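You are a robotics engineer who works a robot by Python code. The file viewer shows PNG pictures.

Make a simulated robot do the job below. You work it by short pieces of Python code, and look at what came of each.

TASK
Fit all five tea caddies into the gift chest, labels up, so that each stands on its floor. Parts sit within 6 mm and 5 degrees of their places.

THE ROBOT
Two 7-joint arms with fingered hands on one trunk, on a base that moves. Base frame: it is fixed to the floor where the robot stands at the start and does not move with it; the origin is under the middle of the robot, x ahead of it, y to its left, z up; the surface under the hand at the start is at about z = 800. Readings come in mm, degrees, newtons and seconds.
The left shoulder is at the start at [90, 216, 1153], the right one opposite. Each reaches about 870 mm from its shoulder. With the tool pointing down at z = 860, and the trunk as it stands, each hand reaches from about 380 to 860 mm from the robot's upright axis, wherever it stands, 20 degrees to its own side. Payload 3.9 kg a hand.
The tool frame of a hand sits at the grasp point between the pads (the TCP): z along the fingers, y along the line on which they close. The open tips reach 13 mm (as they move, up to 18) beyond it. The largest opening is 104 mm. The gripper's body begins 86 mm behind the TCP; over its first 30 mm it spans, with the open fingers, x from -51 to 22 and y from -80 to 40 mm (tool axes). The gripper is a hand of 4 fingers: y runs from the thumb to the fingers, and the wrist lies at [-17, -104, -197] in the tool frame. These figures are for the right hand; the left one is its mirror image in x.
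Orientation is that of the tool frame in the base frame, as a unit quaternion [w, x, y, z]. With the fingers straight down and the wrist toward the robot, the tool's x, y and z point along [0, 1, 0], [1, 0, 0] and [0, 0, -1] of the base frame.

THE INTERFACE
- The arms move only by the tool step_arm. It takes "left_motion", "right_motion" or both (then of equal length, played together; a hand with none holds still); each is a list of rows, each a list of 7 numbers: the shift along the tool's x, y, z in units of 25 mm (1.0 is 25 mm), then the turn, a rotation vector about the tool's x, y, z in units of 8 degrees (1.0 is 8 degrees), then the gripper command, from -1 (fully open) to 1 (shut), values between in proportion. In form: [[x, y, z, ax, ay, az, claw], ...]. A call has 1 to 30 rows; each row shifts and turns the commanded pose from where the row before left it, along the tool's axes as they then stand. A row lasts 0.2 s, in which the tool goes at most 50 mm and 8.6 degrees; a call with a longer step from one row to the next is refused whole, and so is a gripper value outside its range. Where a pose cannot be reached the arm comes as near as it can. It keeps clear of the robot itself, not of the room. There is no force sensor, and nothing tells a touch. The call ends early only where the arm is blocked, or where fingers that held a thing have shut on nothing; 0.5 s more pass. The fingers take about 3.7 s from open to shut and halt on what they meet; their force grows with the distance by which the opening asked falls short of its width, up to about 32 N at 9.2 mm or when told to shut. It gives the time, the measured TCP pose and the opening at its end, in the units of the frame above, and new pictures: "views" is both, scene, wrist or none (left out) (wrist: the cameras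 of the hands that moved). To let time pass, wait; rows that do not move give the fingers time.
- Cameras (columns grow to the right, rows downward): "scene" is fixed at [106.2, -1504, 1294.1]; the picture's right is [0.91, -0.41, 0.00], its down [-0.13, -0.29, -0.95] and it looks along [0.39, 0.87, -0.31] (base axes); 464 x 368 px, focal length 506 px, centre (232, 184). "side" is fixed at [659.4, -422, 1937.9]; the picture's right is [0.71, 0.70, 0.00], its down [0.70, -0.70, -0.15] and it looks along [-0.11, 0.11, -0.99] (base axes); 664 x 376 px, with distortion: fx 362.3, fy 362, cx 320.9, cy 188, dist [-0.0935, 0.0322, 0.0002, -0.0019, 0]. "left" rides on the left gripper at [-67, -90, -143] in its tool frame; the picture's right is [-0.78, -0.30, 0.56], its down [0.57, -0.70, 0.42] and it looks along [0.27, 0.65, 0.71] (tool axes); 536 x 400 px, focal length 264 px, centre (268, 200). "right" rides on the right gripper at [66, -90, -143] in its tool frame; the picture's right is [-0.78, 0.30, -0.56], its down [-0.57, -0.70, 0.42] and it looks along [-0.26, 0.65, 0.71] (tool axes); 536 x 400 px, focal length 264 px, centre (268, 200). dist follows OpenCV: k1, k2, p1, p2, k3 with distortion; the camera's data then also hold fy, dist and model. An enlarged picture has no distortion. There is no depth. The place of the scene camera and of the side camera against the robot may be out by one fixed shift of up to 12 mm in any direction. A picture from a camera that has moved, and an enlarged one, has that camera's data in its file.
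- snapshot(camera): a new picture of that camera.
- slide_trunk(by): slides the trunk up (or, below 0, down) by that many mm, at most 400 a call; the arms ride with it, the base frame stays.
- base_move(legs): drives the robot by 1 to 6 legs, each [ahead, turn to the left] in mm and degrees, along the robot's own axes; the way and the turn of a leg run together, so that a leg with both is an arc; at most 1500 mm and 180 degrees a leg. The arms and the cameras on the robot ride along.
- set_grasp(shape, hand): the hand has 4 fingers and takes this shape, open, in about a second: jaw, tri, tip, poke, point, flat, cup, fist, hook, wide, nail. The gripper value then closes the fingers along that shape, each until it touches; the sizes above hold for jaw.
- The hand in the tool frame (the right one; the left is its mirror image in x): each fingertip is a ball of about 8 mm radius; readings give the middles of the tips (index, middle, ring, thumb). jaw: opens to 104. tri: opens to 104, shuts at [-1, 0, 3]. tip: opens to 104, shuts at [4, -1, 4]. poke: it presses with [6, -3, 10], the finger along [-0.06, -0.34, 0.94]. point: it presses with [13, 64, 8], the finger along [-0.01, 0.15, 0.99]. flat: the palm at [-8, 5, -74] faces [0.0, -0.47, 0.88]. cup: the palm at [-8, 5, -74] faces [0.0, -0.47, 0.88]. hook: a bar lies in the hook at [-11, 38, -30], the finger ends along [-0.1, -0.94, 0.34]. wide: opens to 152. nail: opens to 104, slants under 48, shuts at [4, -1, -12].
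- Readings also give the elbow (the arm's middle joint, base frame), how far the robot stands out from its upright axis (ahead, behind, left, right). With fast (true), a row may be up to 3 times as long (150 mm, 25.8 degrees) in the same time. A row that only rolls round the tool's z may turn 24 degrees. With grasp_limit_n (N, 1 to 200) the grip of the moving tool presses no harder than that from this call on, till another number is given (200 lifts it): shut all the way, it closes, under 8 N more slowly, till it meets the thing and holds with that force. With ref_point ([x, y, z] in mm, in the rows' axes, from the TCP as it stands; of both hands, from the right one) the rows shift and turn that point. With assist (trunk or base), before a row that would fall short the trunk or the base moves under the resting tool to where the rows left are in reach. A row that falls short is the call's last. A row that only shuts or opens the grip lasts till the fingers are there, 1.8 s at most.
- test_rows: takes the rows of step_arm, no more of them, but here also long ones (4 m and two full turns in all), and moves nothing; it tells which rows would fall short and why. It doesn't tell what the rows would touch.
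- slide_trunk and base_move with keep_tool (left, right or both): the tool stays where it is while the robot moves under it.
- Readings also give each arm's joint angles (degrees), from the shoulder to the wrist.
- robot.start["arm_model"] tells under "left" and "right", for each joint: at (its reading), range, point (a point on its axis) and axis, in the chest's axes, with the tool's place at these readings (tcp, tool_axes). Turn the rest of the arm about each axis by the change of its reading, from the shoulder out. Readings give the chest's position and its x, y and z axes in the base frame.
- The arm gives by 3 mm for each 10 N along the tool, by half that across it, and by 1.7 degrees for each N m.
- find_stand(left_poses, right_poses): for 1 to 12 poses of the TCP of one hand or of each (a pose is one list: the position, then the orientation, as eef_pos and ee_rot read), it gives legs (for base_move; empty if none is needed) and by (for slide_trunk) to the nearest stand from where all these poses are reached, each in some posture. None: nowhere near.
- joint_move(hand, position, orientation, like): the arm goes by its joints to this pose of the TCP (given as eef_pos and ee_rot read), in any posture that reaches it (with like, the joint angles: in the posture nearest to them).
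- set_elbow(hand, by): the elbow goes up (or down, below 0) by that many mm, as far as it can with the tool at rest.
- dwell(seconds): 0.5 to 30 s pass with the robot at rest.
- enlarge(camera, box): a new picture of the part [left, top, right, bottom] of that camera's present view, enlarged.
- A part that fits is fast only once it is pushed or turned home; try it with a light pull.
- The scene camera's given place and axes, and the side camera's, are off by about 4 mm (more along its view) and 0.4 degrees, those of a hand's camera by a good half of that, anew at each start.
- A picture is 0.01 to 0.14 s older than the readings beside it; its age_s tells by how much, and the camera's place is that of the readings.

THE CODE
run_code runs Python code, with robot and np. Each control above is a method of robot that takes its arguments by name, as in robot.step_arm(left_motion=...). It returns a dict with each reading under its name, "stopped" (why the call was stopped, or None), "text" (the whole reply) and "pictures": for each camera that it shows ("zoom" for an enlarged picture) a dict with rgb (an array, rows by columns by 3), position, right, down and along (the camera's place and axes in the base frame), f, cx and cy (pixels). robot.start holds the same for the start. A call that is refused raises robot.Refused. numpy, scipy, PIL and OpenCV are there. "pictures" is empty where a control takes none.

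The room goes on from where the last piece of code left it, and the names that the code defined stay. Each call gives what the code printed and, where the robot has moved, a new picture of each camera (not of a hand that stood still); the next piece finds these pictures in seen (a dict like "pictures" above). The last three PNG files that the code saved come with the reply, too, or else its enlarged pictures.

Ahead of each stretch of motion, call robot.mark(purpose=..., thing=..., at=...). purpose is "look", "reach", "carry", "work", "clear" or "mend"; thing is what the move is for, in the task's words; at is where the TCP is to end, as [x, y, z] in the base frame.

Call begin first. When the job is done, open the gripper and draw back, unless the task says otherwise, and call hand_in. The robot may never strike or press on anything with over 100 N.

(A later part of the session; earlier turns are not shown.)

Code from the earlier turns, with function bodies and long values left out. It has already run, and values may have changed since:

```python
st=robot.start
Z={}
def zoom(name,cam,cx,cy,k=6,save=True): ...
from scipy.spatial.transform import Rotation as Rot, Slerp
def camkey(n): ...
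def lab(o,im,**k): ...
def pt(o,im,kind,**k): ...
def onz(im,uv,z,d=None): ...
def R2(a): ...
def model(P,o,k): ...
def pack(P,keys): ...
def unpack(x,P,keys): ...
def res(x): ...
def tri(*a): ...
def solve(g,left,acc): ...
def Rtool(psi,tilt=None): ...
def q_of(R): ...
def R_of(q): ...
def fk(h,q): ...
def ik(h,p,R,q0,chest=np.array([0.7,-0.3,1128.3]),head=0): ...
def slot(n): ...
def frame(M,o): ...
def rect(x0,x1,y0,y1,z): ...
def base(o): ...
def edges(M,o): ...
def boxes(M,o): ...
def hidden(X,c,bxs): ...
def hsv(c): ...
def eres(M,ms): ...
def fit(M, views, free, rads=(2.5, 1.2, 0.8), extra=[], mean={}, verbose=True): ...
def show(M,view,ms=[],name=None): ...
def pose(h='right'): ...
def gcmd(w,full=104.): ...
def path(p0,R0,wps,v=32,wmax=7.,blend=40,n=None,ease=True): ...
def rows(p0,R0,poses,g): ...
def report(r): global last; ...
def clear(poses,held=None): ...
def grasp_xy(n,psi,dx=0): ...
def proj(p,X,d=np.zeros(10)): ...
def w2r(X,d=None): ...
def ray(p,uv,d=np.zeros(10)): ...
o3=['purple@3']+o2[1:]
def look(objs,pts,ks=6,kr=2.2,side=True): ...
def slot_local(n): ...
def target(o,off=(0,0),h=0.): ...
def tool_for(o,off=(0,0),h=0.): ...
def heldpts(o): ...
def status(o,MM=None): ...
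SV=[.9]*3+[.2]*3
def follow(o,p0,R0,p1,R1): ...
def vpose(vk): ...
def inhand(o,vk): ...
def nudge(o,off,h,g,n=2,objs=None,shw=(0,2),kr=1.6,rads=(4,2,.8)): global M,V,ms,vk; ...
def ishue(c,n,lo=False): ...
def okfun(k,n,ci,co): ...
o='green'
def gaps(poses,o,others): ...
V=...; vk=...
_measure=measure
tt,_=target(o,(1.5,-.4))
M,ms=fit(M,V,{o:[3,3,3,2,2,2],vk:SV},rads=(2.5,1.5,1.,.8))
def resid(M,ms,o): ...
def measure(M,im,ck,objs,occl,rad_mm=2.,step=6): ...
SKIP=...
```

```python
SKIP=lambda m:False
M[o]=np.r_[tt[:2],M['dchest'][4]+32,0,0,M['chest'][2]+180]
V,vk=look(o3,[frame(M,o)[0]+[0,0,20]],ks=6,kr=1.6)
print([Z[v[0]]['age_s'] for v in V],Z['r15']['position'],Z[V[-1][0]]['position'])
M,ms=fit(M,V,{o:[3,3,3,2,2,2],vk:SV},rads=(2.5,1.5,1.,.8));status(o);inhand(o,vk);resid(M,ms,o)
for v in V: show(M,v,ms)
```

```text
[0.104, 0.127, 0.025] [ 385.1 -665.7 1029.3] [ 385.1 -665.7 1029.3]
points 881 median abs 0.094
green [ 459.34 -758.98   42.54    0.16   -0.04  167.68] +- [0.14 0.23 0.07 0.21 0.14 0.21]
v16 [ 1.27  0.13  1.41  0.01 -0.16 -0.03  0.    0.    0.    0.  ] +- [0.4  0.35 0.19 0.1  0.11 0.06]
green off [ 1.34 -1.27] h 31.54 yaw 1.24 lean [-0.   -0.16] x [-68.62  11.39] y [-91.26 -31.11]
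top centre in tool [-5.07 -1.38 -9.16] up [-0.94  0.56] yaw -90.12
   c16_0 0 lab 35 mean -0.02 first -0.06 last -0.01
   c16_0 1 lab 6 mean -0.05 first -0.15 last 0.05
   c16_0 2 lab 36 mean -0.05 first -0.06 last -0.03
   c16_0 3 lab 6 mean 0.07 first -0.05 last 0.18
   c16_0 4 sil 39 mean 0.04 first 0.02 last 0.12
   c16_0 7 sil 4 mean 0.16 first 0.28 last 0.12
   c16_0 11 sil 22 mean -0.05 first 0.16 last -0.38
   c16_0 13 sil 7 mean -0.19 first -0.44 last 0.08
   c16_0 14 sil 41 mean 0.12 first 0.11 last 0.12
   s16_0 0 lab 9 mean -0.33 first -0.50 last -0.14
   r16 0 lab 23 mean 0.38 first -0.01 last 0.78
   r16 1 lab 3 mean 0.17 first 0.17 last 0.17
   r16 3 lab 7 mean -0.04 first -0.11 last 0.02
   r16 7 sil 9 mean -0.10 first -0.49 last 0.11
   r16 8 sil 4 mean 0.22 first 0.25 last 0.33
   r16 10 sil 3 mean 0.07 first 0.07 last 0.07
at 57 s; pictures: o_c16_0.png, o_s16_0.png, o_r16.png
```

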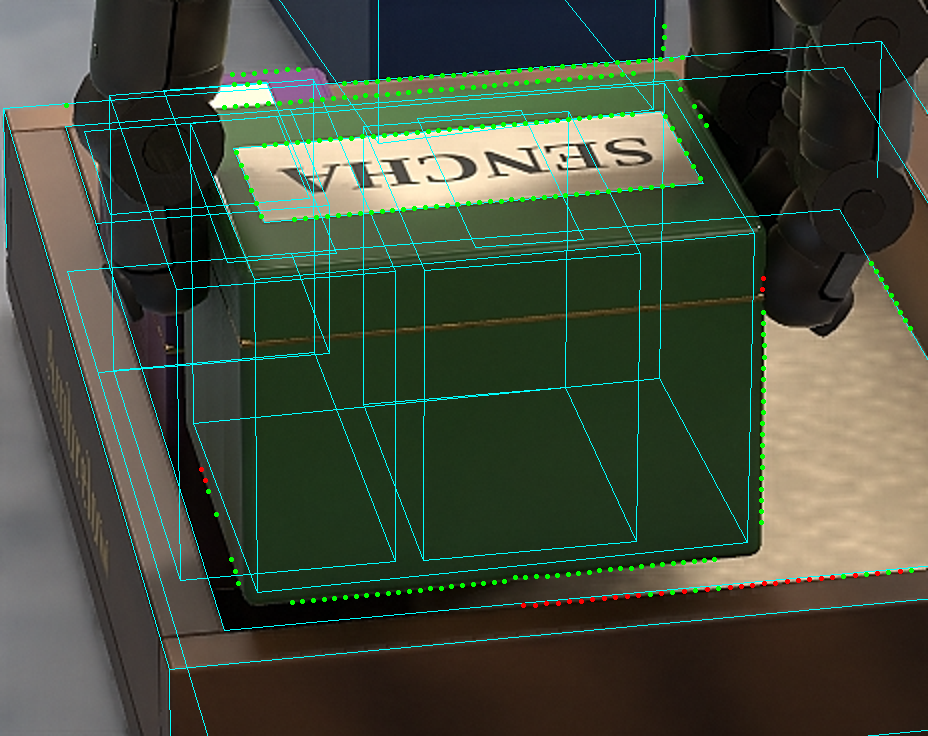

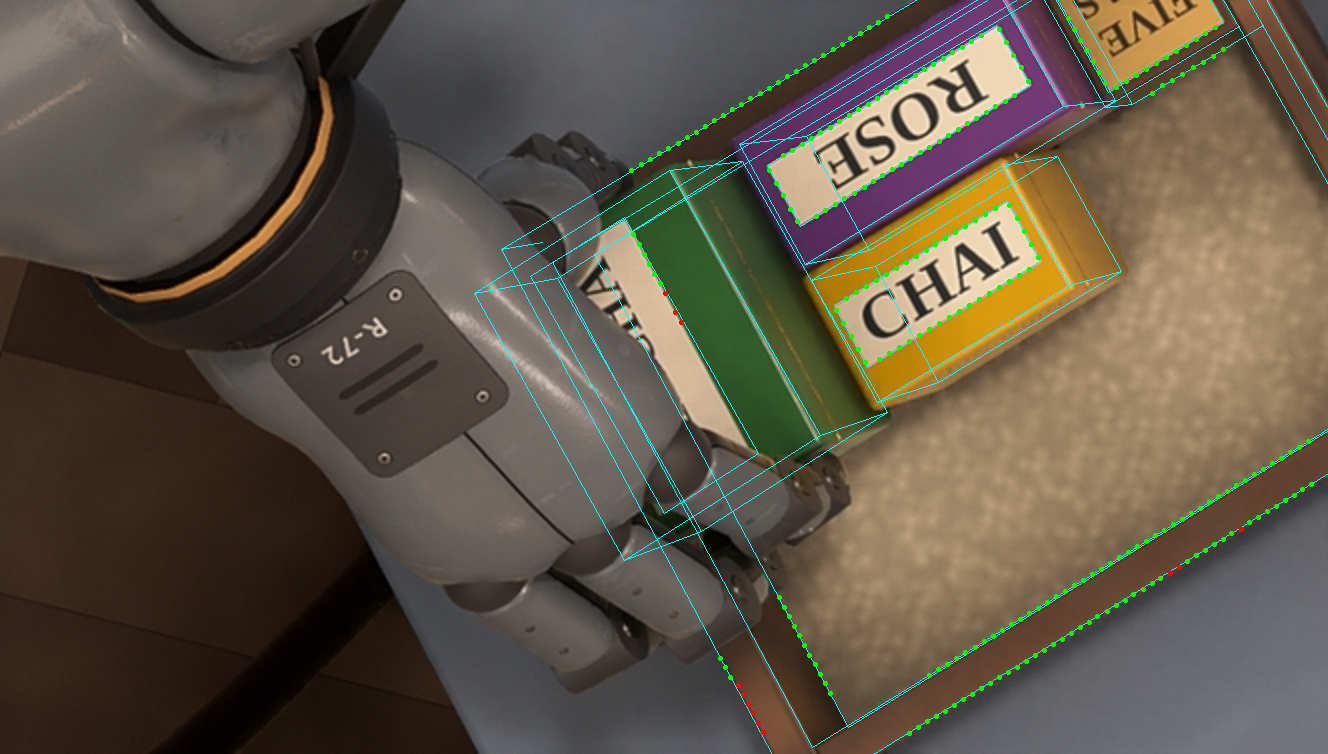

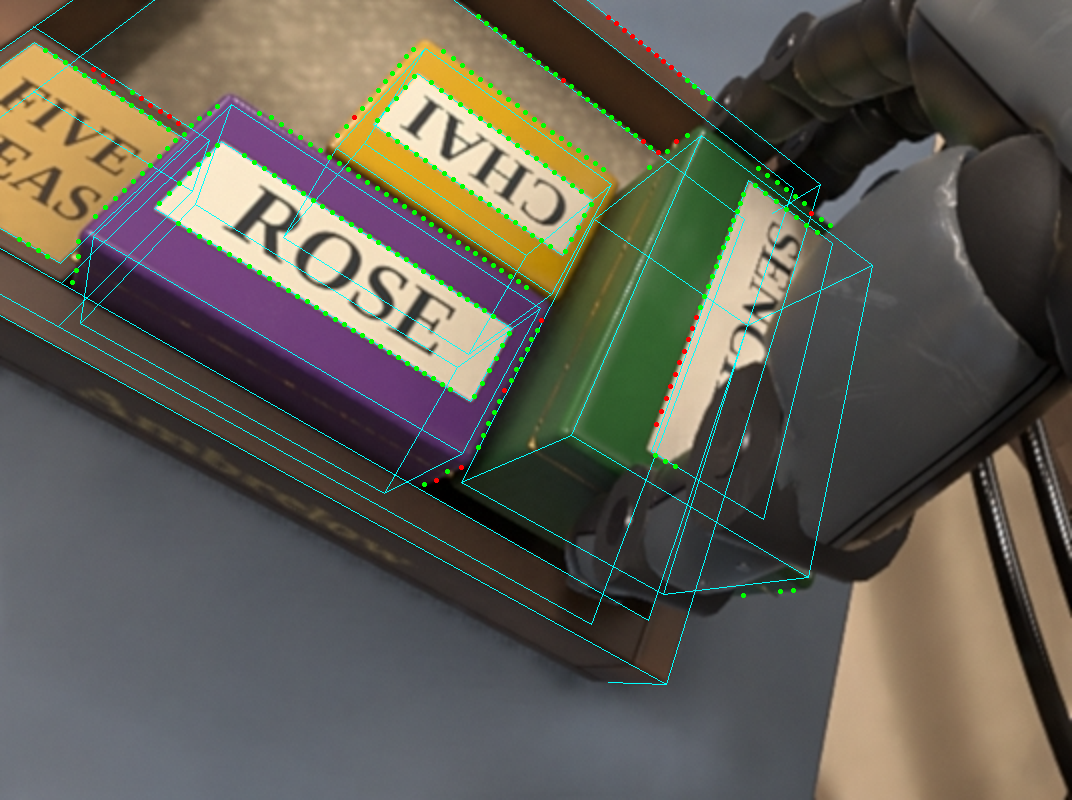

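```python
def campose(im,vk,MM=None):
    MM=MM or M;p=Z[im];d=MM['right']+MM[vk];R=np.array([p['right'],p['down'],p['along']])
    return p['position']+d[:3]@R,Rot.from_rotvec(np.radians(d[3:6])).as_matrix()@R
for b in('purple@3','yellow','chest'): resid(M,[m for m in ms if m[0][0]!='c'],b)
stat=[b for b in o3 if b!=o]
SKIP=lambda m:m[2]==o
Mx={k:v.copy() for k,v in M.items()};Mx[vk][:]=0
Mx,mx=fit(Mx,V,{vk:SV,'purple@3':[1,1,0,0,0,1],'yellow':[1,1,0,0,0,1],'chest':[1,1,1]},rads=(2.5,1.5,.8))
SKIP=lambda m:False
M14=dict(M);M14[o]=np.array([460.84,-765.48,50.76,.78,-.02,165.87])
c,Rc=campose('r14','v14');t,R=frame(M14,o);tl=Rc@(t-c);Rl=Rc@R
c,Rc=campose('r16',vk,Mx);t=c+Rc.T@tl;R=Rc.T@Rl;ax=np.cross([0,0,1],R[:,2])
Mx[o]=np.r_[t[:2],t[2]-M['g'][0],np.degrees(ax[:2]),np.degrees(np.arctan2(R[1,0],R[0,0]))];status(o,Mx)
mx=sum([measure(Mx,im,ck,ob,ob,2) for im,ck,ob in V],[]);resid(Mx,mx,o)
```

```text
s16_0 0 lab 22 mean -0.01 first -0.07 last 0.03
   s16_0 1 lab 5 mean 0.06 first 0.05 last 0.07
   s16_0 2 lab 22 mean 0.05 first -0.00 last 0.08
   s16_0 3 lab 5 mean 0.11 first 0.10 last 0.11
   r16 0 lab 30 mean 0.02 first 0.03 last 0.03
   r16 1 lab 6 mean 0.23 first 0.22 last 0.24
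   r16 2 lab 28 mean 0.13 first 0.16 last 0.10
   r16 3 lab 7 mean 0.07 first 0.06 last 0.07
   r16 5 sil 13 mean -0.27 first -0.06 last -0.37
   r16 6 sil 30 mean 0.18 first 0.28 last 0.00
   r16 7 sil 15 mean 0.04 first -0.18 last 0.09
   r16 8 sil 4 mean 0.07 first 0.07 last -0.01
   r16 9 sil 4 mean 0.26 first 0.20 last 0.25
   s16_0 0 lab 16 mean 0.09 first 0.05 last 0.11
   s16_0 1 lab 5 mean 0.05 first 0.04 last 0.05
   s16_0 2 lab 16 mean 0.01 first -0.00 last 0.01
   s16_0 3 lab 5 mean -0.02 first 0.00 last -0.04
   r16 0 lab 17 mean 0.10 first 0.09 last 0.08
   r16 1 lab 5 mean 0.02 first 0.04 last 0.00
   r16 2 lab 19 mean 0.02 first 0.06 last 0.01
   r16 3 lab 5 mean 0.12 first 0.13 last 0.10
   r16 4 sil 19 mean 0.02 first 0.03 last 0.05
   r16 5 sil 11 mean -0.31 first -0.17 last -0.38
   s16_0 0 ot 9 mean -0.42 first 0.03 last -0.62
   s16_0 1 ot 46 mean 0.18 first 0.16 last 0.16
   s16_0 3 ot 29 mean 0.08 first 0.11 last 0.09
   s16_0 5 it 43 mean 0.05 first 0.06 last 0.06
   s16_0 8 fl 11 mean -0.07 first -0.11 last -0.05
   s16_0 12 clab 7 mean -0.29 first -0.24 last -0.35
   s16_0 13 clab 11 mean 0.03 first 0.01 last 0.04
   s16_0 19 fl 8 mean 0.09 first 0.06 last 0.17
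   r16 1 ot 14 mean -0.40 first -0.37 last -0.42
   r16 9 fl 23 mean 0.33 first 0.41 last 0.28
   r16 13 clab 14 mean -0.09 first -0.09 last -0.05
   r16 15 clab 4 mean -0.01 first -0.01 last -0.02
   r16 17 it 9 mean -0.55 first -0.49 last -0.74
points 627 median abs 0.09
v16 [ 0.79  0.23  1.61 -0.02 -0.25 -0.04  0.    0.    0.    0.  ] +- [0.44 0.41 0.24 0.11 0.13 0.09]
purple@3 [ 454.62 -684.3    10.96    0.      0.   -103.34] +- [0.05 0.07 0.15]
yellow [ 490.58 -703.78   10.94    0.      0.     76.35] +- [0.06 0.07 0.19]
chest [ 501.54 -705.99  -13.56] +- [0.08 0.08 0.06]
green off [ 1.4  -0.64] h 31.48 yaw 0.20 lean [-0.31 -0.24] x [-68.04  10.93] y [-89.91 -31.18]
   c16_0 0 lab 35 mean -0.32 first -0.27 last -0.39
   c16_0 1 lab 6 mean -0.36 first -0.36 last -0.36
   c16_0 2 lab 36 mean 0.23 first 0.30 last 0.17
   c16_0 3 lab 6 mean 0.21 first 0.21 last 0.21
   c16_0 4 sil 39 mean -0.26 first -0.22 last -0.29
   c16_0 7 sil 6 mean 0.43 first 0.82 last 0.03
   c16_0 11 sil 22 mean 0.57 first 0.66 last 0.50
   c16_0 13 sil 7 mean -0.53 first -0.31 last -0.83
   c16_0 14 sil 41 mean 0.45 first 0.57 last 0.32
   s16_0 0 lab 22 mean -1.46 first -1.51 last -1.40
   s16_0 1 lab 3 mean -0.45 first -0.45 last -0.45
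   r16 0 lab 23 mean -0.13 first -0.06 last -0.20
   r16 1 lab 3 mean -0.02 first -0.02 last -0.02
   r16 3 lab 7 mean -0.06 first -0.04 last -0.08
   r16 7 sil 9 mean 0.12 first -0.16 last 0.47
   r16 8 sil 4 mean 0.09 first 0.10 last 0.20
   r16 10 sil 3 mean 0.03 first 0.03 last 0.03
at 57 s; pictures: none, as the robot has not moved
```

```python
print([Z[k]['age_s'] for k in('c15_0','s15_0','r15')])
tt,_=target(o,(1.4,-.55));M[o]=np.r_[tt[:2],M['dchest'][4]+31.5,0.1,-.1,M['chest'][2]+180.15]
def nudge(o,wps,g,shw=(0,2),kr=1.6,rads=(2.5,1.5,.8),free={}):
    global M,V,vk,ms
    p0,R0=pose();pr=[tool_for(o,off,h) for off,h in wps];p1,R1=pr[-1]
    report(robot.step_arm(right_motion=rows(p0,R0,pr+[pr[-1]],g)));print('aim',p1);follow(o,p0,R0,p1,R1)
    V,vk=look(o3,[frame(M,o)[0]+[0,0,25]],ks=5,kr=kr)
    M,ms=fit(M,V,{o:[3,3,3,2,2,2],vk:SV,**free},rads=rads);status(o);inhand(o,vk)
    for b in free:
        if b!='chest': status(b)
    for i in shw: show(M,V[i],ms)
nudge(o,[((1.3,-.25),29),((1.2,-.25),25),((1,-.3),19),((.8,-.4),12),((.6,-.5),8)],gcmd(70),shw=(0,1,2))
```

```text
[0.104, 0.127, 0.025]
stopped None t 57.9 pos [ 460.3 -752.1  864.5] psi -12.34 z axis [ 0.32 -0.77] w 75.4
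 tips [[10.7, 44.1, 4.2], [-10.7, 44.3, 4.4], [-33.4, 44.2, 0.9], [-0.5, -46.2, 2.7]] q [-42.1, 52.3, 29.9, 105.3, 65.5, -46.1, -5.7] elbow [53.3, -562.6, 1116.0] chest [131.1, -116.4, 1237.0]
aim [ 460.33 -752.79  862.99]
points 864 median abs 0.095
green [ 459.12 -757.85   20.66   -0.01   -0.28  166.95] +- [0.15 0.24 0.06 0.22 0.15 0.19]
v17 [ 0.43  0.55 -0.33  0.   -0.26  0.04  0.    0.    0.    0.  ] +- [0.29 0.29 0.15 0.09 0.09 0.06]
green off [ 0.86 -0.23] h 9.66 yaw 0.51 lean [-0.28 -0.06] x [-68.74  10.55] y [-89.72 -30.55]
top centre in tool [-5.36  0.33 -8.44] up [-0.95  0.35] yaw -89.38
at 58 s; pictures: scene, right, side, o_c17_0.png, o_s17_0.png, o_r17.png
```

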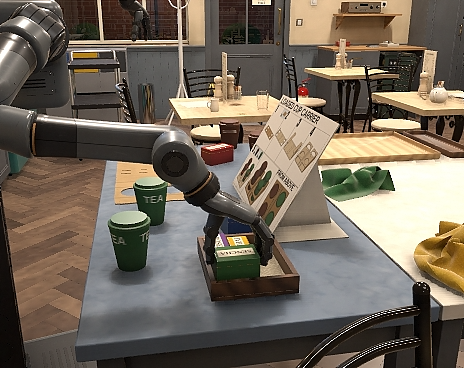

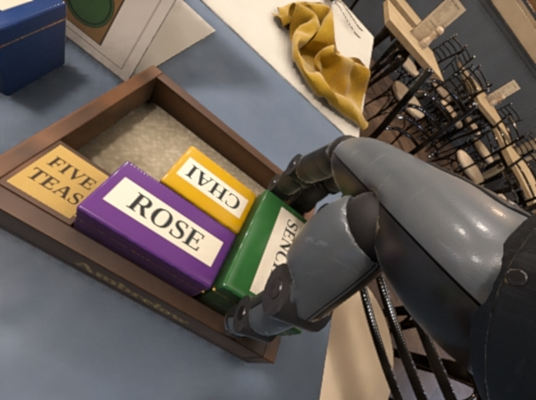

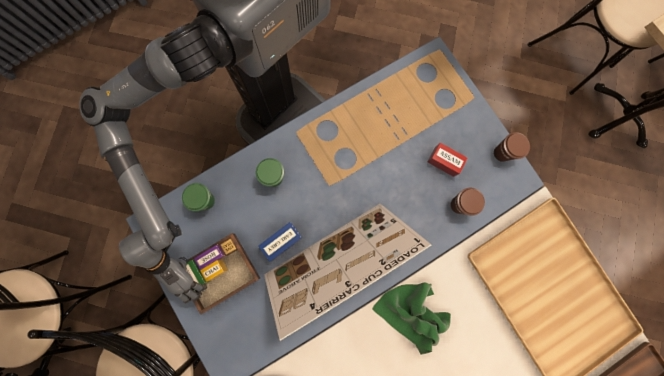

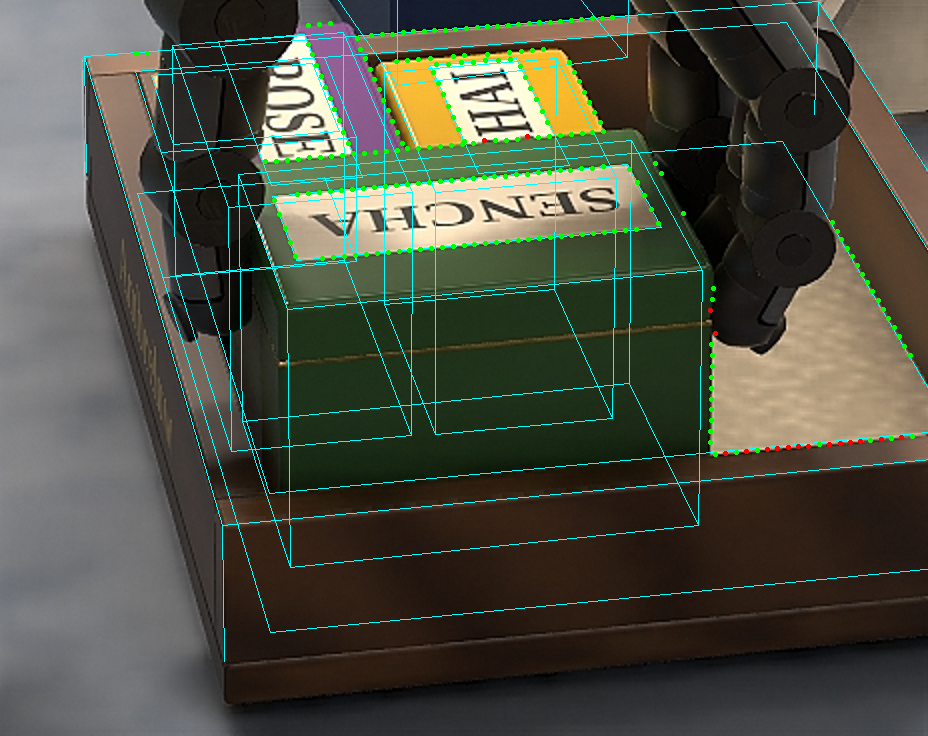

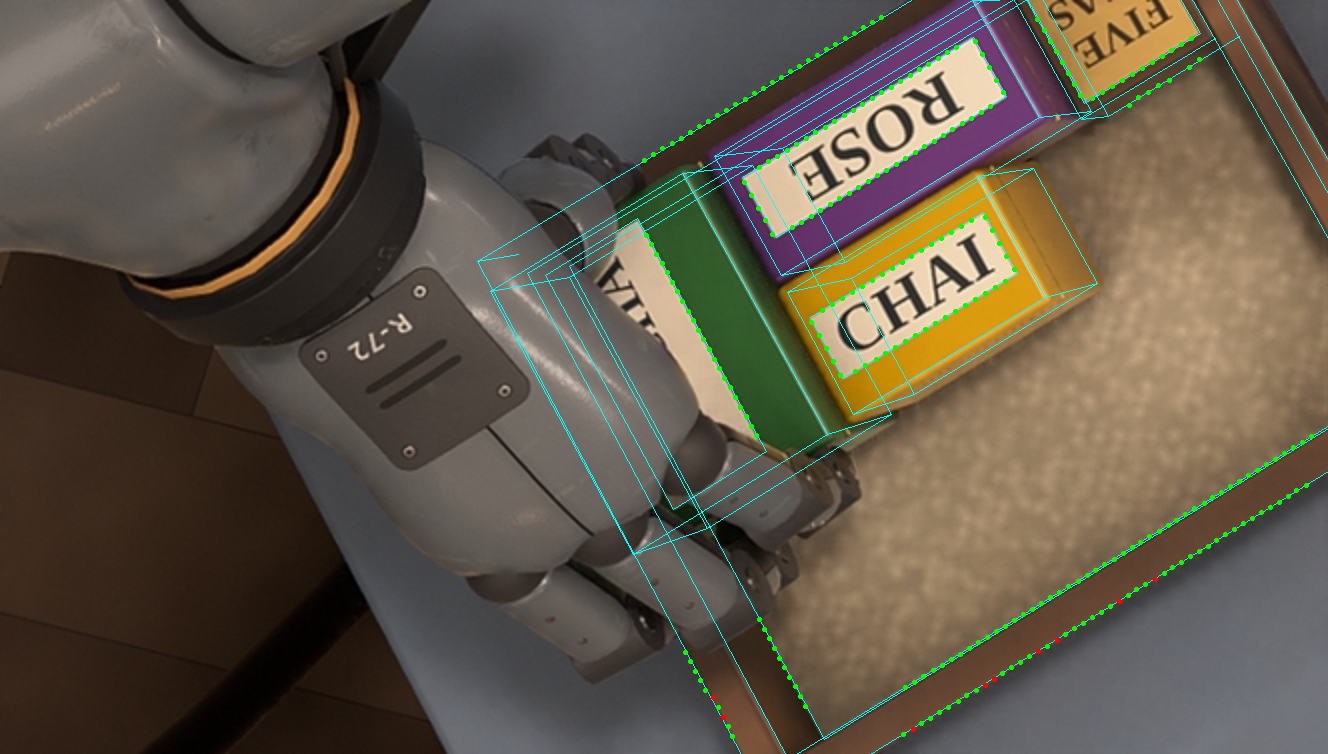

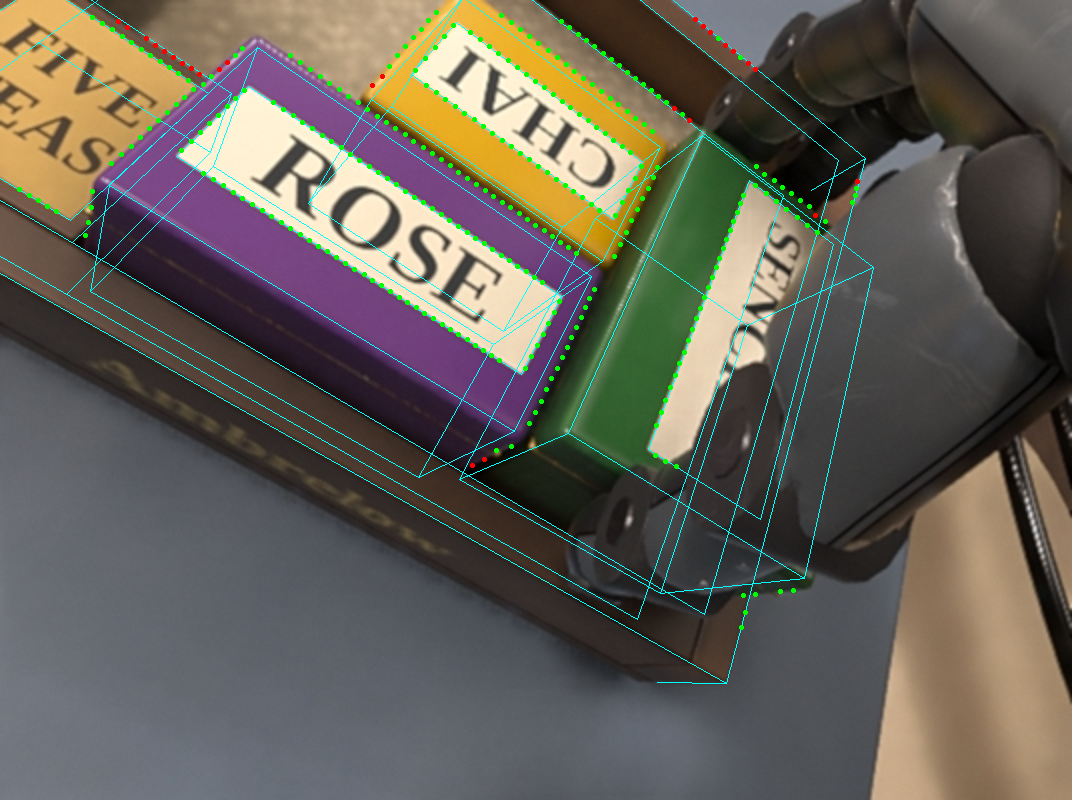

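```python
M[o][5]-=.15
nudge(o,[((0,-.4),5.5),((-1,-.5),2),((-1,-.5),-.3)],gcmd(70),shw=(0,))
```

```text
stopped None t 58.8 pos [ 460.6 -751.4  856.1] psi -12.91 z axis [-0.27 -0.95] w 75.4
 tips [[10.7, 44.1, 4.2], [-10.7, 44.3, 4.4], [-33.4, 44.2, 0.9], [-0.5, -46.2, 2.7]] q [-41.4, 52.1, 28.5, 104.5, 63.8, -45.6, -4.9] elbow [57.4, -563.2, 1114.5] chest [131.0, -116.2, 1237.1]
aim [ 458.69 -751.94  854.54]
points 844 median abs 0.067
green [ 457.73 -758.13   11.07    0.07    0.14  166.42] +- [0.16 0.23 0.06 0.22 0.16 0.18]
v18 [ 0.29  0.35  0.17  0.11 -0.19  0.03  0.    0.    0.    0.  ] +- [0.3  0.29 0.15 0.09 0.1  0.06]
green off [-0.42 -0.82] h 0.07 yaw -0.02 lean [ 0.15 -0.04] x [-69.77   9.02] y [-89.98 -31.49]
top centre in tool [-6.79 -0.79 -7.77] up [-1.21  0.12] yaw -89.46
at 59 s; pictures: scene, right, side, o_c18_0.png
```

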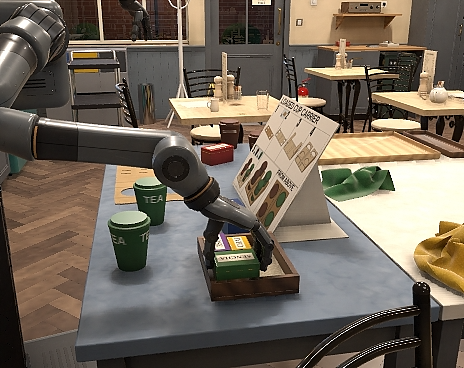

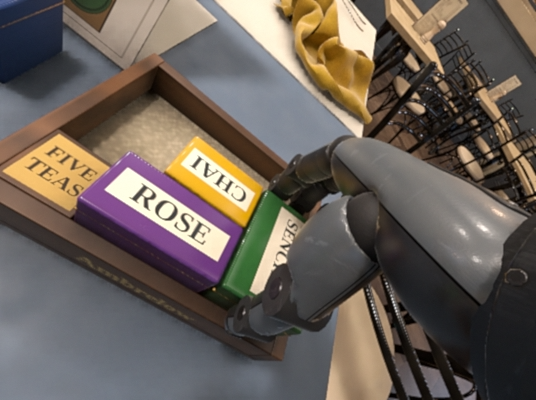

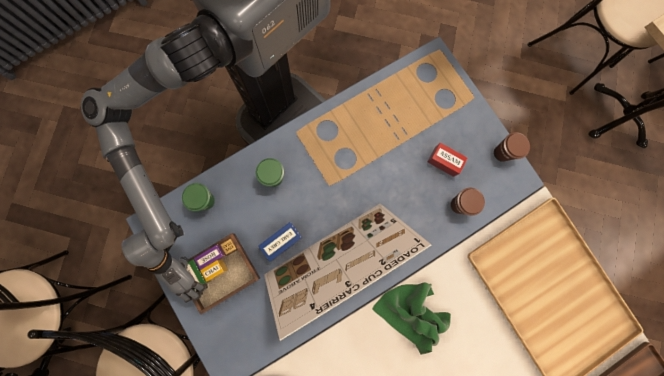

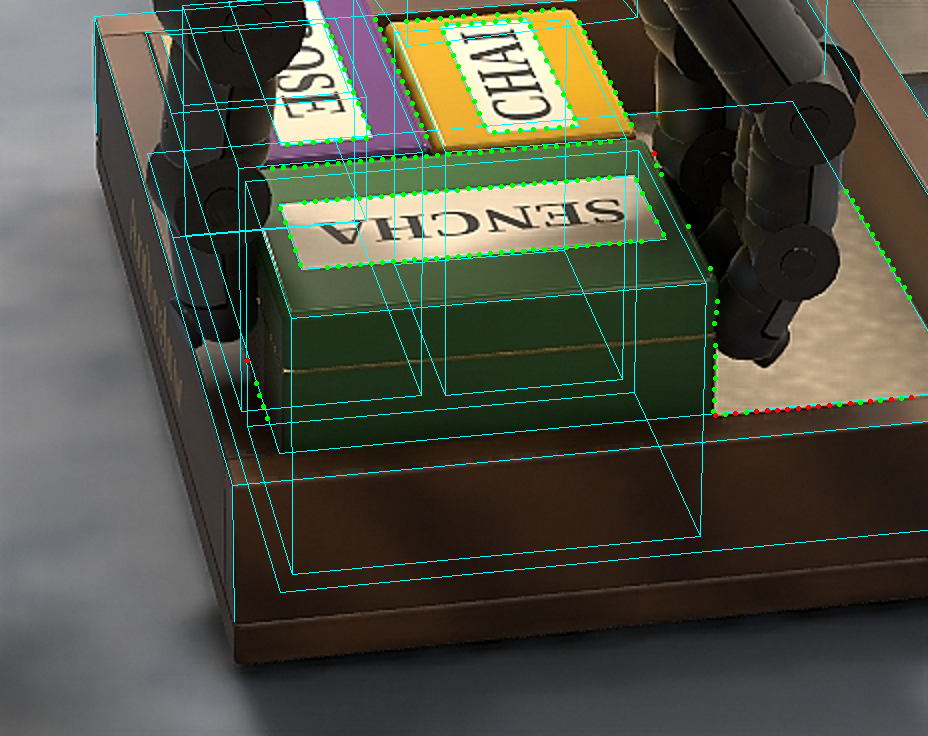

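```python
p0,R0=pose();Rg=Rtool(M['blue'][5]+180);G=w2r(np.r_[M['blue'][:2],M['g'][0]+M['g'][1]-14])+Rg[:,0]*7
pr=path(p0,R0,[(p0+[0,0,70],R0),(G+[0,0,85],Rg),(G+[0,0,42],Rg)],v=30,blend=35)
print(len(pr),clear(pr),clear([(G,Rg)]))
gs=np.r_[[gcmd(94)]*3,np.linspace(gcmd(94),-1,len(pr)-9),[-1]*6]
sl=np.r_[target('blue')[0][:2],850];Rs=Rtool(76.4)
t=robot.test_rows(right_motion=rows(p0,R0,pr+[(G,Rg),(G+[0,0,90],Rg),(sl+[0,0,80],Rs),(sl,Rs)],0))['text'];print(t)
if 'short' not in t and clear(pr).min()>20:
    robot.mark(purpose='clear',thing='SENCHA tea caddy',at=[float(v) for v in p0+[0,0,70]])
    report(robot.step_arm(right_motion=[[0]*6+[gcmd(94)]]))
    robot.mark(purpose='reach',thing='EARL GREY tea caddy',at=[float(v) for v in G])
    report(robot.step_arm(right_motion=rows(p0,R0,pr,gs)));print(G)
    report(robot.set_grasp(shape='wide',hand='right'))
    V,vk=look(o3,[frame(M,'blue')[0]+[0,0,60],frame(M,'yellow')[0]+[0,-10,20]],ks=4.5,kr=1.4)
    M['green'][2:5]=[M['dchest'][4],0,0]
    M,ms=fit(M,V,{'purple@3':[3,3,1,0,0,2],'yellow':[3,3,1,0,0,2],'green':[3,3,1,0,0,2],'blue':[5,5,0,0,0,5],vk:SV},rads=(2.5,1.2,.8))
    for b in('purple@3','yellow','green'): status(b)
    inhand('blue',vk)
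    for i in(0,3,4): show(M,V[i],ms)
```

```text
20 [113. 127. 128. 128. 124. 121. 110. 100.  87.  74.  69.  69.  70.  72.  74.  78.  81.  76.  67.  62.] [41.]
every row is in reach
right fingertips at the last pose, as now bent (base frame): [[532.0, -700.0, 845.0], [553.0, -705.0, 845.0], [575.0, -710.0, 848.0], [522.0, -790.0, 845.0]]
stopped None t 60.2 pos [ 459.8 -751.6  854.3] psi -12.83 z axis [-0.52 -1.  ] w 93.4
 tips [[11.4, 55.0, 4.5], [-11.1, 54.6, 4.0], [-34.0, 53.6, 0.8], [0.1, -55.5, 3.5]] q [-41.4, 52.0, 28.4, 104.5, 63.8, -45.6, -4.9] elbow [56.9, -561.5, 1114.9] chest [131.0, -116.2, 1237.0]
stopped None t 64.7 pos [ 559.9 -504.3  879.9] psi 82.2 z axis [0.01 0.11] w 99.2
 tips [[11.7, 57.6, 3.1], [-10.9, 58.6, 3.2], [-35.0, 60.3, 1.0], [0.0, -60.2, 1.1]] q [-5.7, 67.0, 0.0, 104.4, 101.9, -78.5, -73.8] elbow [214.1, -604.1, 1121.5] chest [131.3, -116.1, 1237.0]
[ 562.29 -503.25  839.1 ]
stopped None t 65.6 pos [ 560.2 -502.9  880.5] psi 82.09 z axis [0. 0.] w 145.3
 tips [[15.0, 82.4, -14.1], [-10.9, 83.9, -11.7], [-37.5, 79.0, -13.4], [-0.2, -83.9, -13.0]] q [-5.9, 67.0, 0.2, 104.6, 101.8, -78.4, -73.8] elbow [210.0, -602.5, 1124.5] chest [131.0, -116.2, 1236.9]
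points 752 median abs 0.058
purple@3 [ 454.53 -684.45   11.05    0.      0.   -103.35] +- [0.05 0.09 0.06 0.12]
yellow [ 490.53 -703.83   11.      0.      0.     76.35] +- [0.05 0.08 0.06 0.16]
green [ 457.34 -758.02   11.01    0.      0.    166.25] +- [0.05 0.06 0.06 0.16]
blue [ 569.34 -503.7     0.      0.      0.    -97.84] +- [0.12 0.24 0.18]
v19 [ 0.5   0.97 -0.46  0.08 -0.02  0.03  0.    0.    0.    0.  ] +- [0.55 0.58 0.37 0.15 0.14 0.17]
purple@3 off [-0.85  0.16] h 0.05 yaw 0.21 lean [0. 0.] x [-70.23 -31.31] y [-29.17  49.46]
yellow off [-1.24 -0.26] h -0.00 yaw -0.09 lean [0. 0.] x [-30.59   8.13] y [-29.68  29.17]
green off [-0.83 -0.81] h 0.01 yaw -0.19 lean [0. 0.] x [-70.26   8.7 ] y [-90.08 -31.36]
top centre in tool [-8.12  1.03 27.57] up [-0.05 -0.06] yaw -90.1
at 66 s; pictures: scene, right, side, o_c19_0.png, o_s19_1.png, o_r19.png
```

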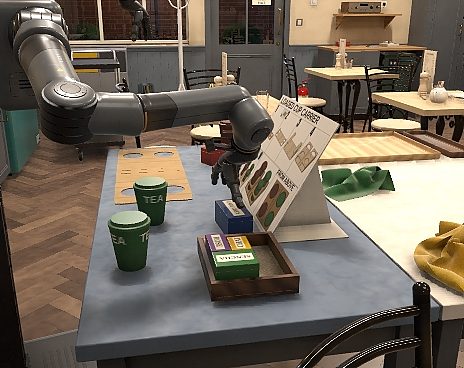

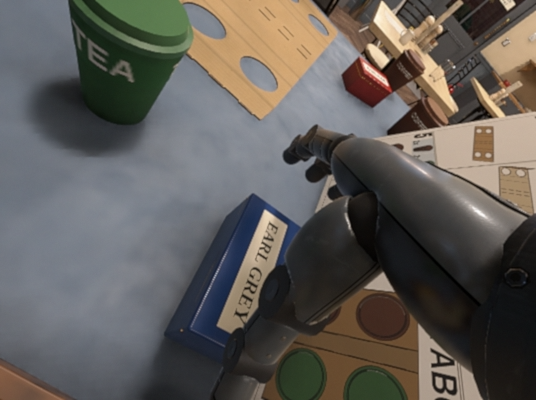

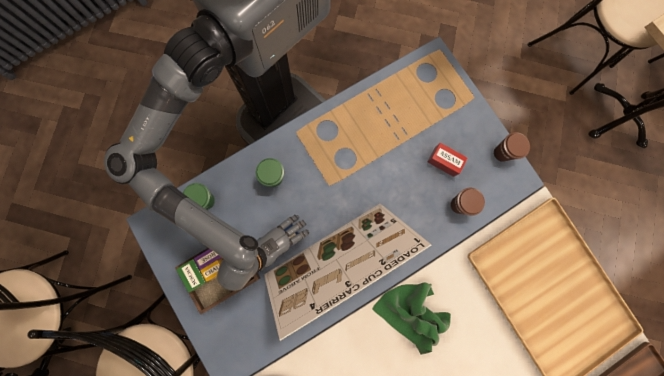

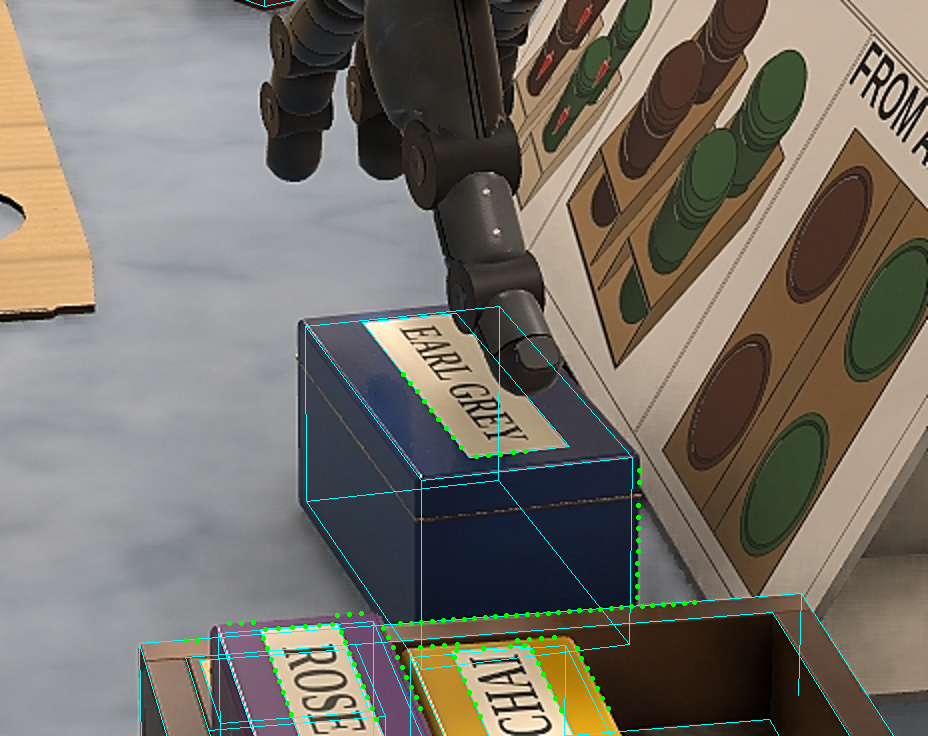

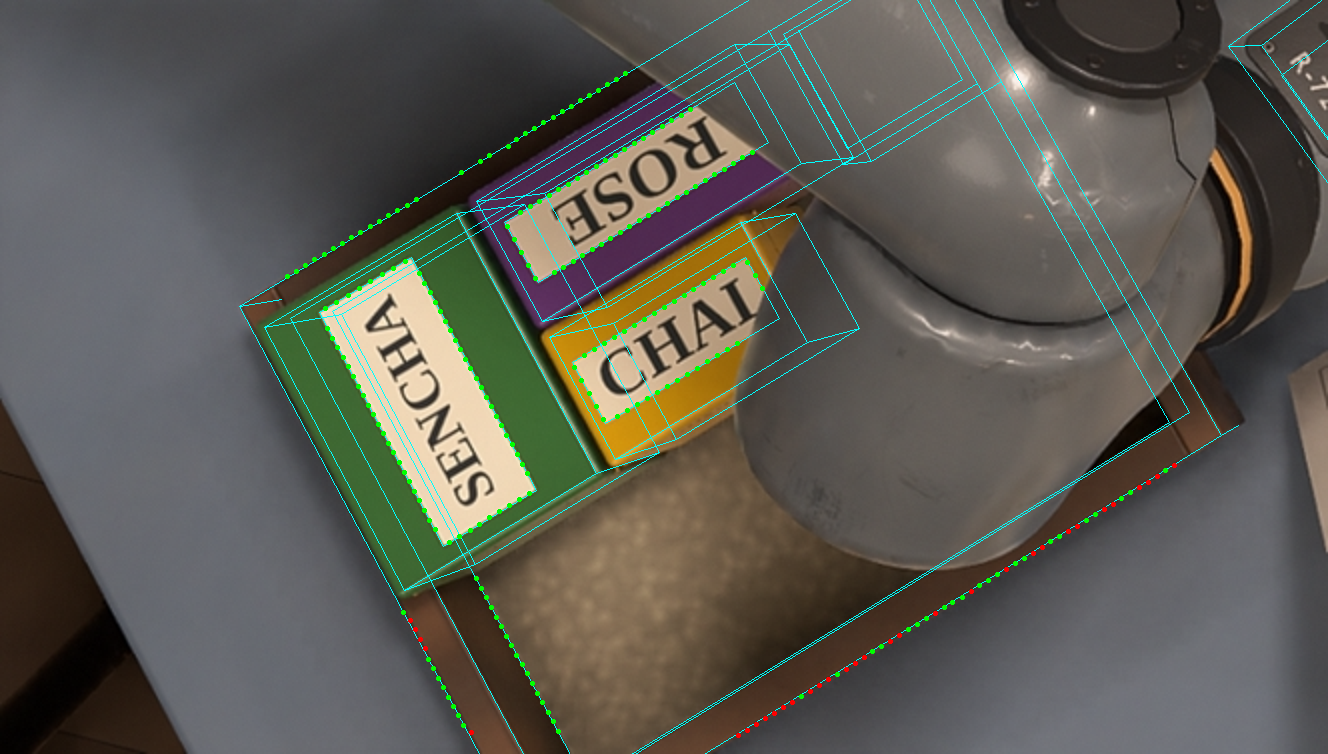

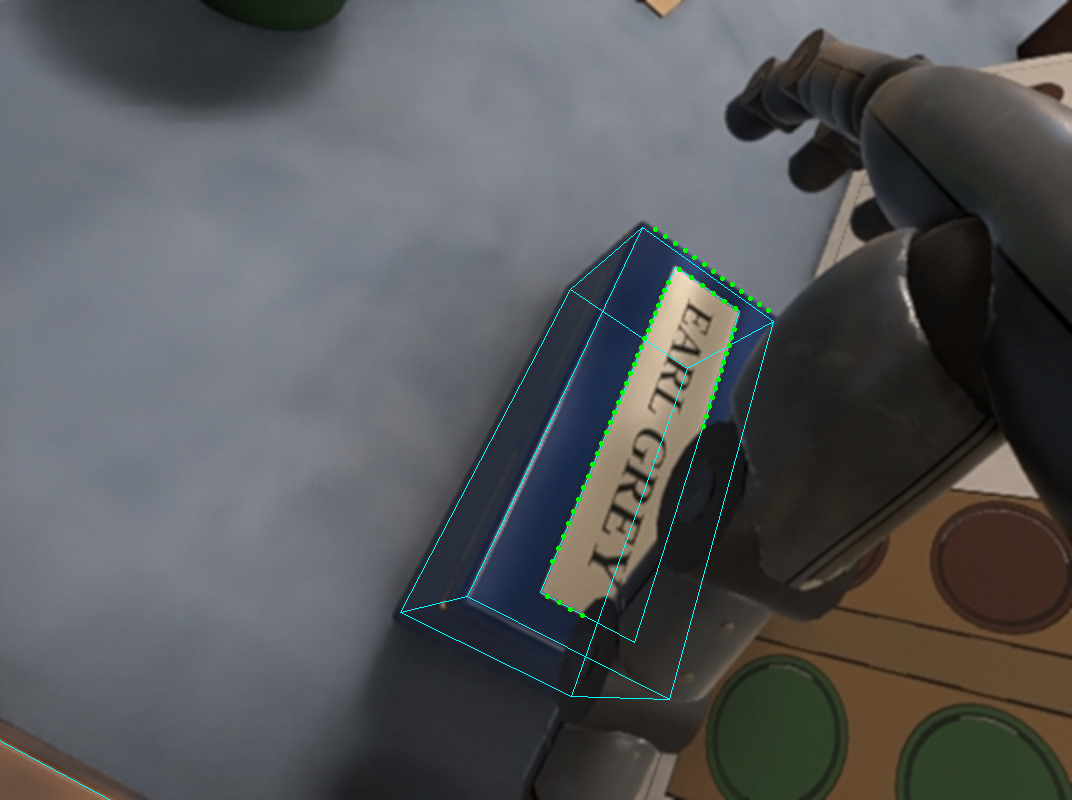

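```python
p0,R0=pose()
u=proj(st['pictures']['scene'],p0+[0,0,35],M['scene'])[0];zoom('c_wide','scene',*u,6)
zoom('r_widef','right',315,160,5);zoom('r_widet','right',260,330,2.8)
def onplane(im,uv,p,R,x,d):
    o_,v=ray(Z[im],np.array(uv)/2,d);o_=(o_-p)@R;v=v@R;return o_+v*(x-o_[0])/v[0]
print('wide thumb',onplane('c19_0',(422,170),p0,R0,12,M['scene']),onplane('c19_0',(459,292),p0,R0,10,M['scene']))
pg=np.array([595.42,-350.26,882.]);Rg_=Rtool(-10)
print('jaw104 thumb',[onplane('c12_0',uv,pg,Rg_,x,M['scene']) for uv,x in(((288,22),-12),((268,155),-10),((228,225),0))])
print('jaw104 ring',[onplane('c12_0',uv,pg,Rg_,x,M['scene']) for uv,x in(((700,72),-46),((722,172),-44),((712,225),-35))])
print('jaw104 index',[onplane('c12_0',uv,pg,Rg_,x,M['scene']) for uv,x in(((625,42),3),((648,135),3),((660,185),12))])
pg=np.array([594.7,-354.2,845.2])
print('jaw78 thumb',[onplane('c13_0',uv,pg,Rg_,x,M['scene']) for uv,x in(((272,132),-12),((255,287),-10),((245,378),0))])
print('jaw78 ring',[onplane('c13_0',uv,pg,Rg_,x,M['scene']) for uv,x in(((746,194),-46),((741,317),-43),((700,372),-33))])
```

```text
wide thumb [ 12.   -35.07 -44.5 ] [ 10.   -60.88 -21.23]
jaw104 thumb [array([-12.  , -44.67, -53.68]), array([-10.  , -50.09, -18.22]), array([  0.  , -59.09,   3.03])]
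jaw104 ring [array([-46.  ,  54.35, -43.21]), array([-44.  ,  60.97, -15.66]), array([-35.  ,  61.  ,   1.36])]
jaw104 index [array([  3.  ,  47.57, -38.02]), array([  3.  ,  53.94, -12.16]), array([12.  , 59.74,  4.83])]
jaw78 thumb [array([-12.  , -41.64, -51.52]), array([-10.  , -45.51, -16.57]), array([  0.  , -46.17,   7.45])]
jaw78 ring [array([-46.  ,  52.99, -41.08]), array([-43.  ,  52.97, -12.69]), array([-33.  ,  46.74,   2.62])]
at 66 s; pictures: c_wide.png, r_widef.png, r_widet.png
```

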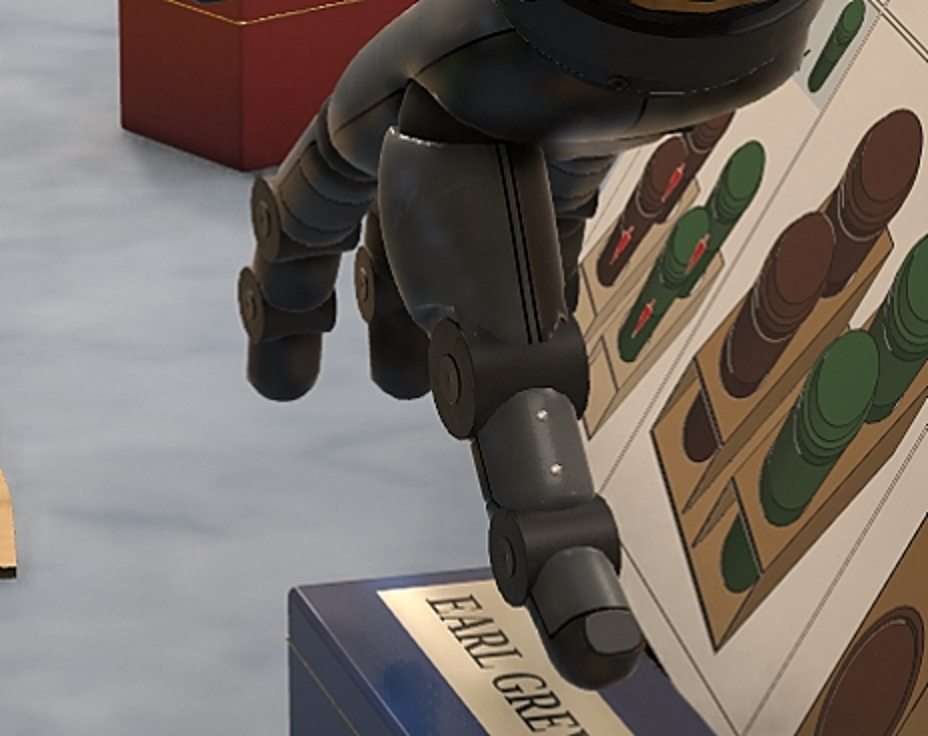

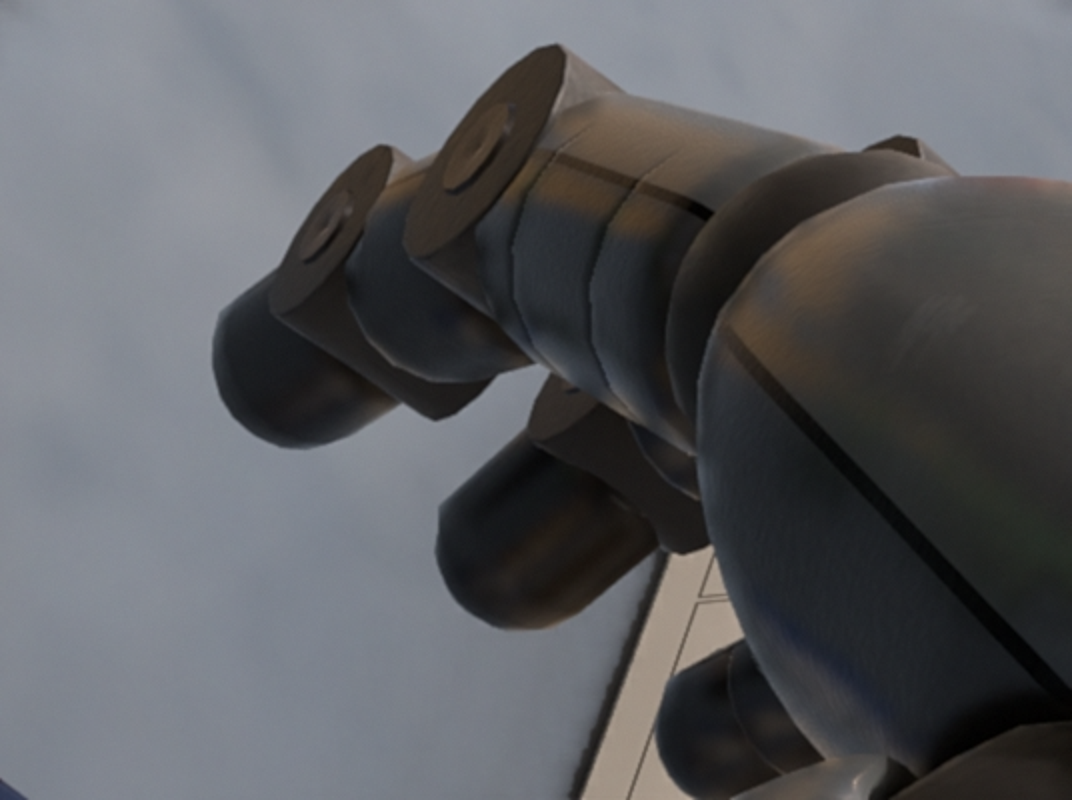

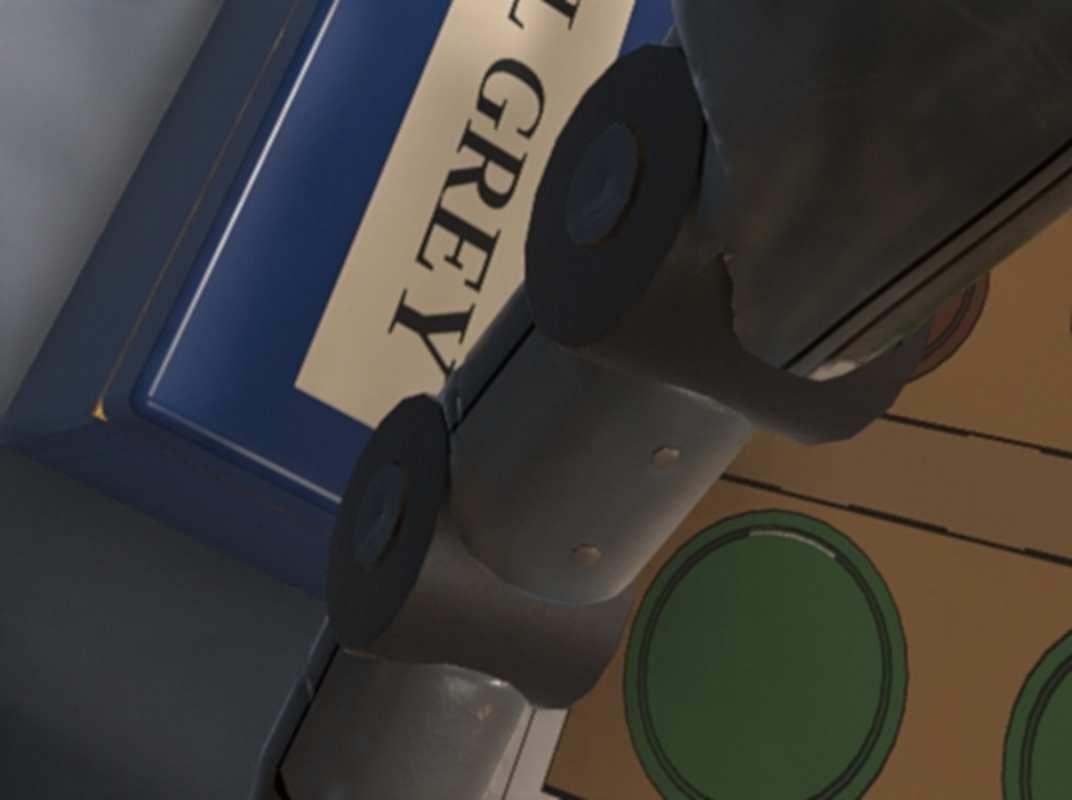

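```python
def tri2(*a):
    A=np.zeros((3,3));b=np.zeros(3)
    for im,uv in a:
        o_,v=ray(Z[im],np.array(uv)/2,M[camkey(im)]+(M[vk] if im[0]=='r' else 0));Q=np.eye(3)-np.outer(v,v);A+=Q;b+=Q@o_
    p,R=vpose(vk);return (np.linalg.solve(A,b)-p)@R
print('thumb',tri2(('c_wide',(450,378)),('r_widet',(603,185))),tri2(('c_wide',(504,557)),('r_widet',(380,515))))
print('index',tri2(('c_wide',(262,218)),('r_widef',(478,148))),tri2(('c_wide',(247,304)),('r_widef',(325,225))))
def camtool(im,uv,x):
    p=Z[im];q=dict(Z['r_widet']);q.update(f=p['f'],cx=p['cx'],cy=p['cy']);o_,v=ray(q,np.array(uv)/2,M['right']);o_=(o_-p0)@R0;v=v@R0;return o_+v*(x-o_[0])/v[0]
for nm,im,a,b in(('152','r_widet',(603,185),(380,515)),('104','r12',(752,366),(620,510)),('86','r7',(755,395),(625,508)),('76','r13',(733,428),(620,520)),('69','r3_q',(715,475),(547,583))):
    print(nm,camtool(im,a,13),camtool(im,b,11))
```

```text
thumb [ 17.76 -47.19 -50.38] [ 13.02 -67.01 -22.36]
index [ 25.64  60.25 -50.36] [ 25.2   75.04 -27.95]
152 [ 13.   -42.95 -41.8 ] [ 11.   -66.24 -18.82]
104 [ 13.   -37.7  -41.64] [ 11.   -52.31 -14.04]
86 [ 13.   -42.34 -44.52] [ 11.   -52.18 -15.39]
76 [ 13.   -40.48 -44.15] [ 11.   -48.86 -14.45]
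69 [ 13.   -43.69 -45.09] [ 11.   -48.49 -15.17]
at 66 s; pictures: none, as the robot has not moved
```

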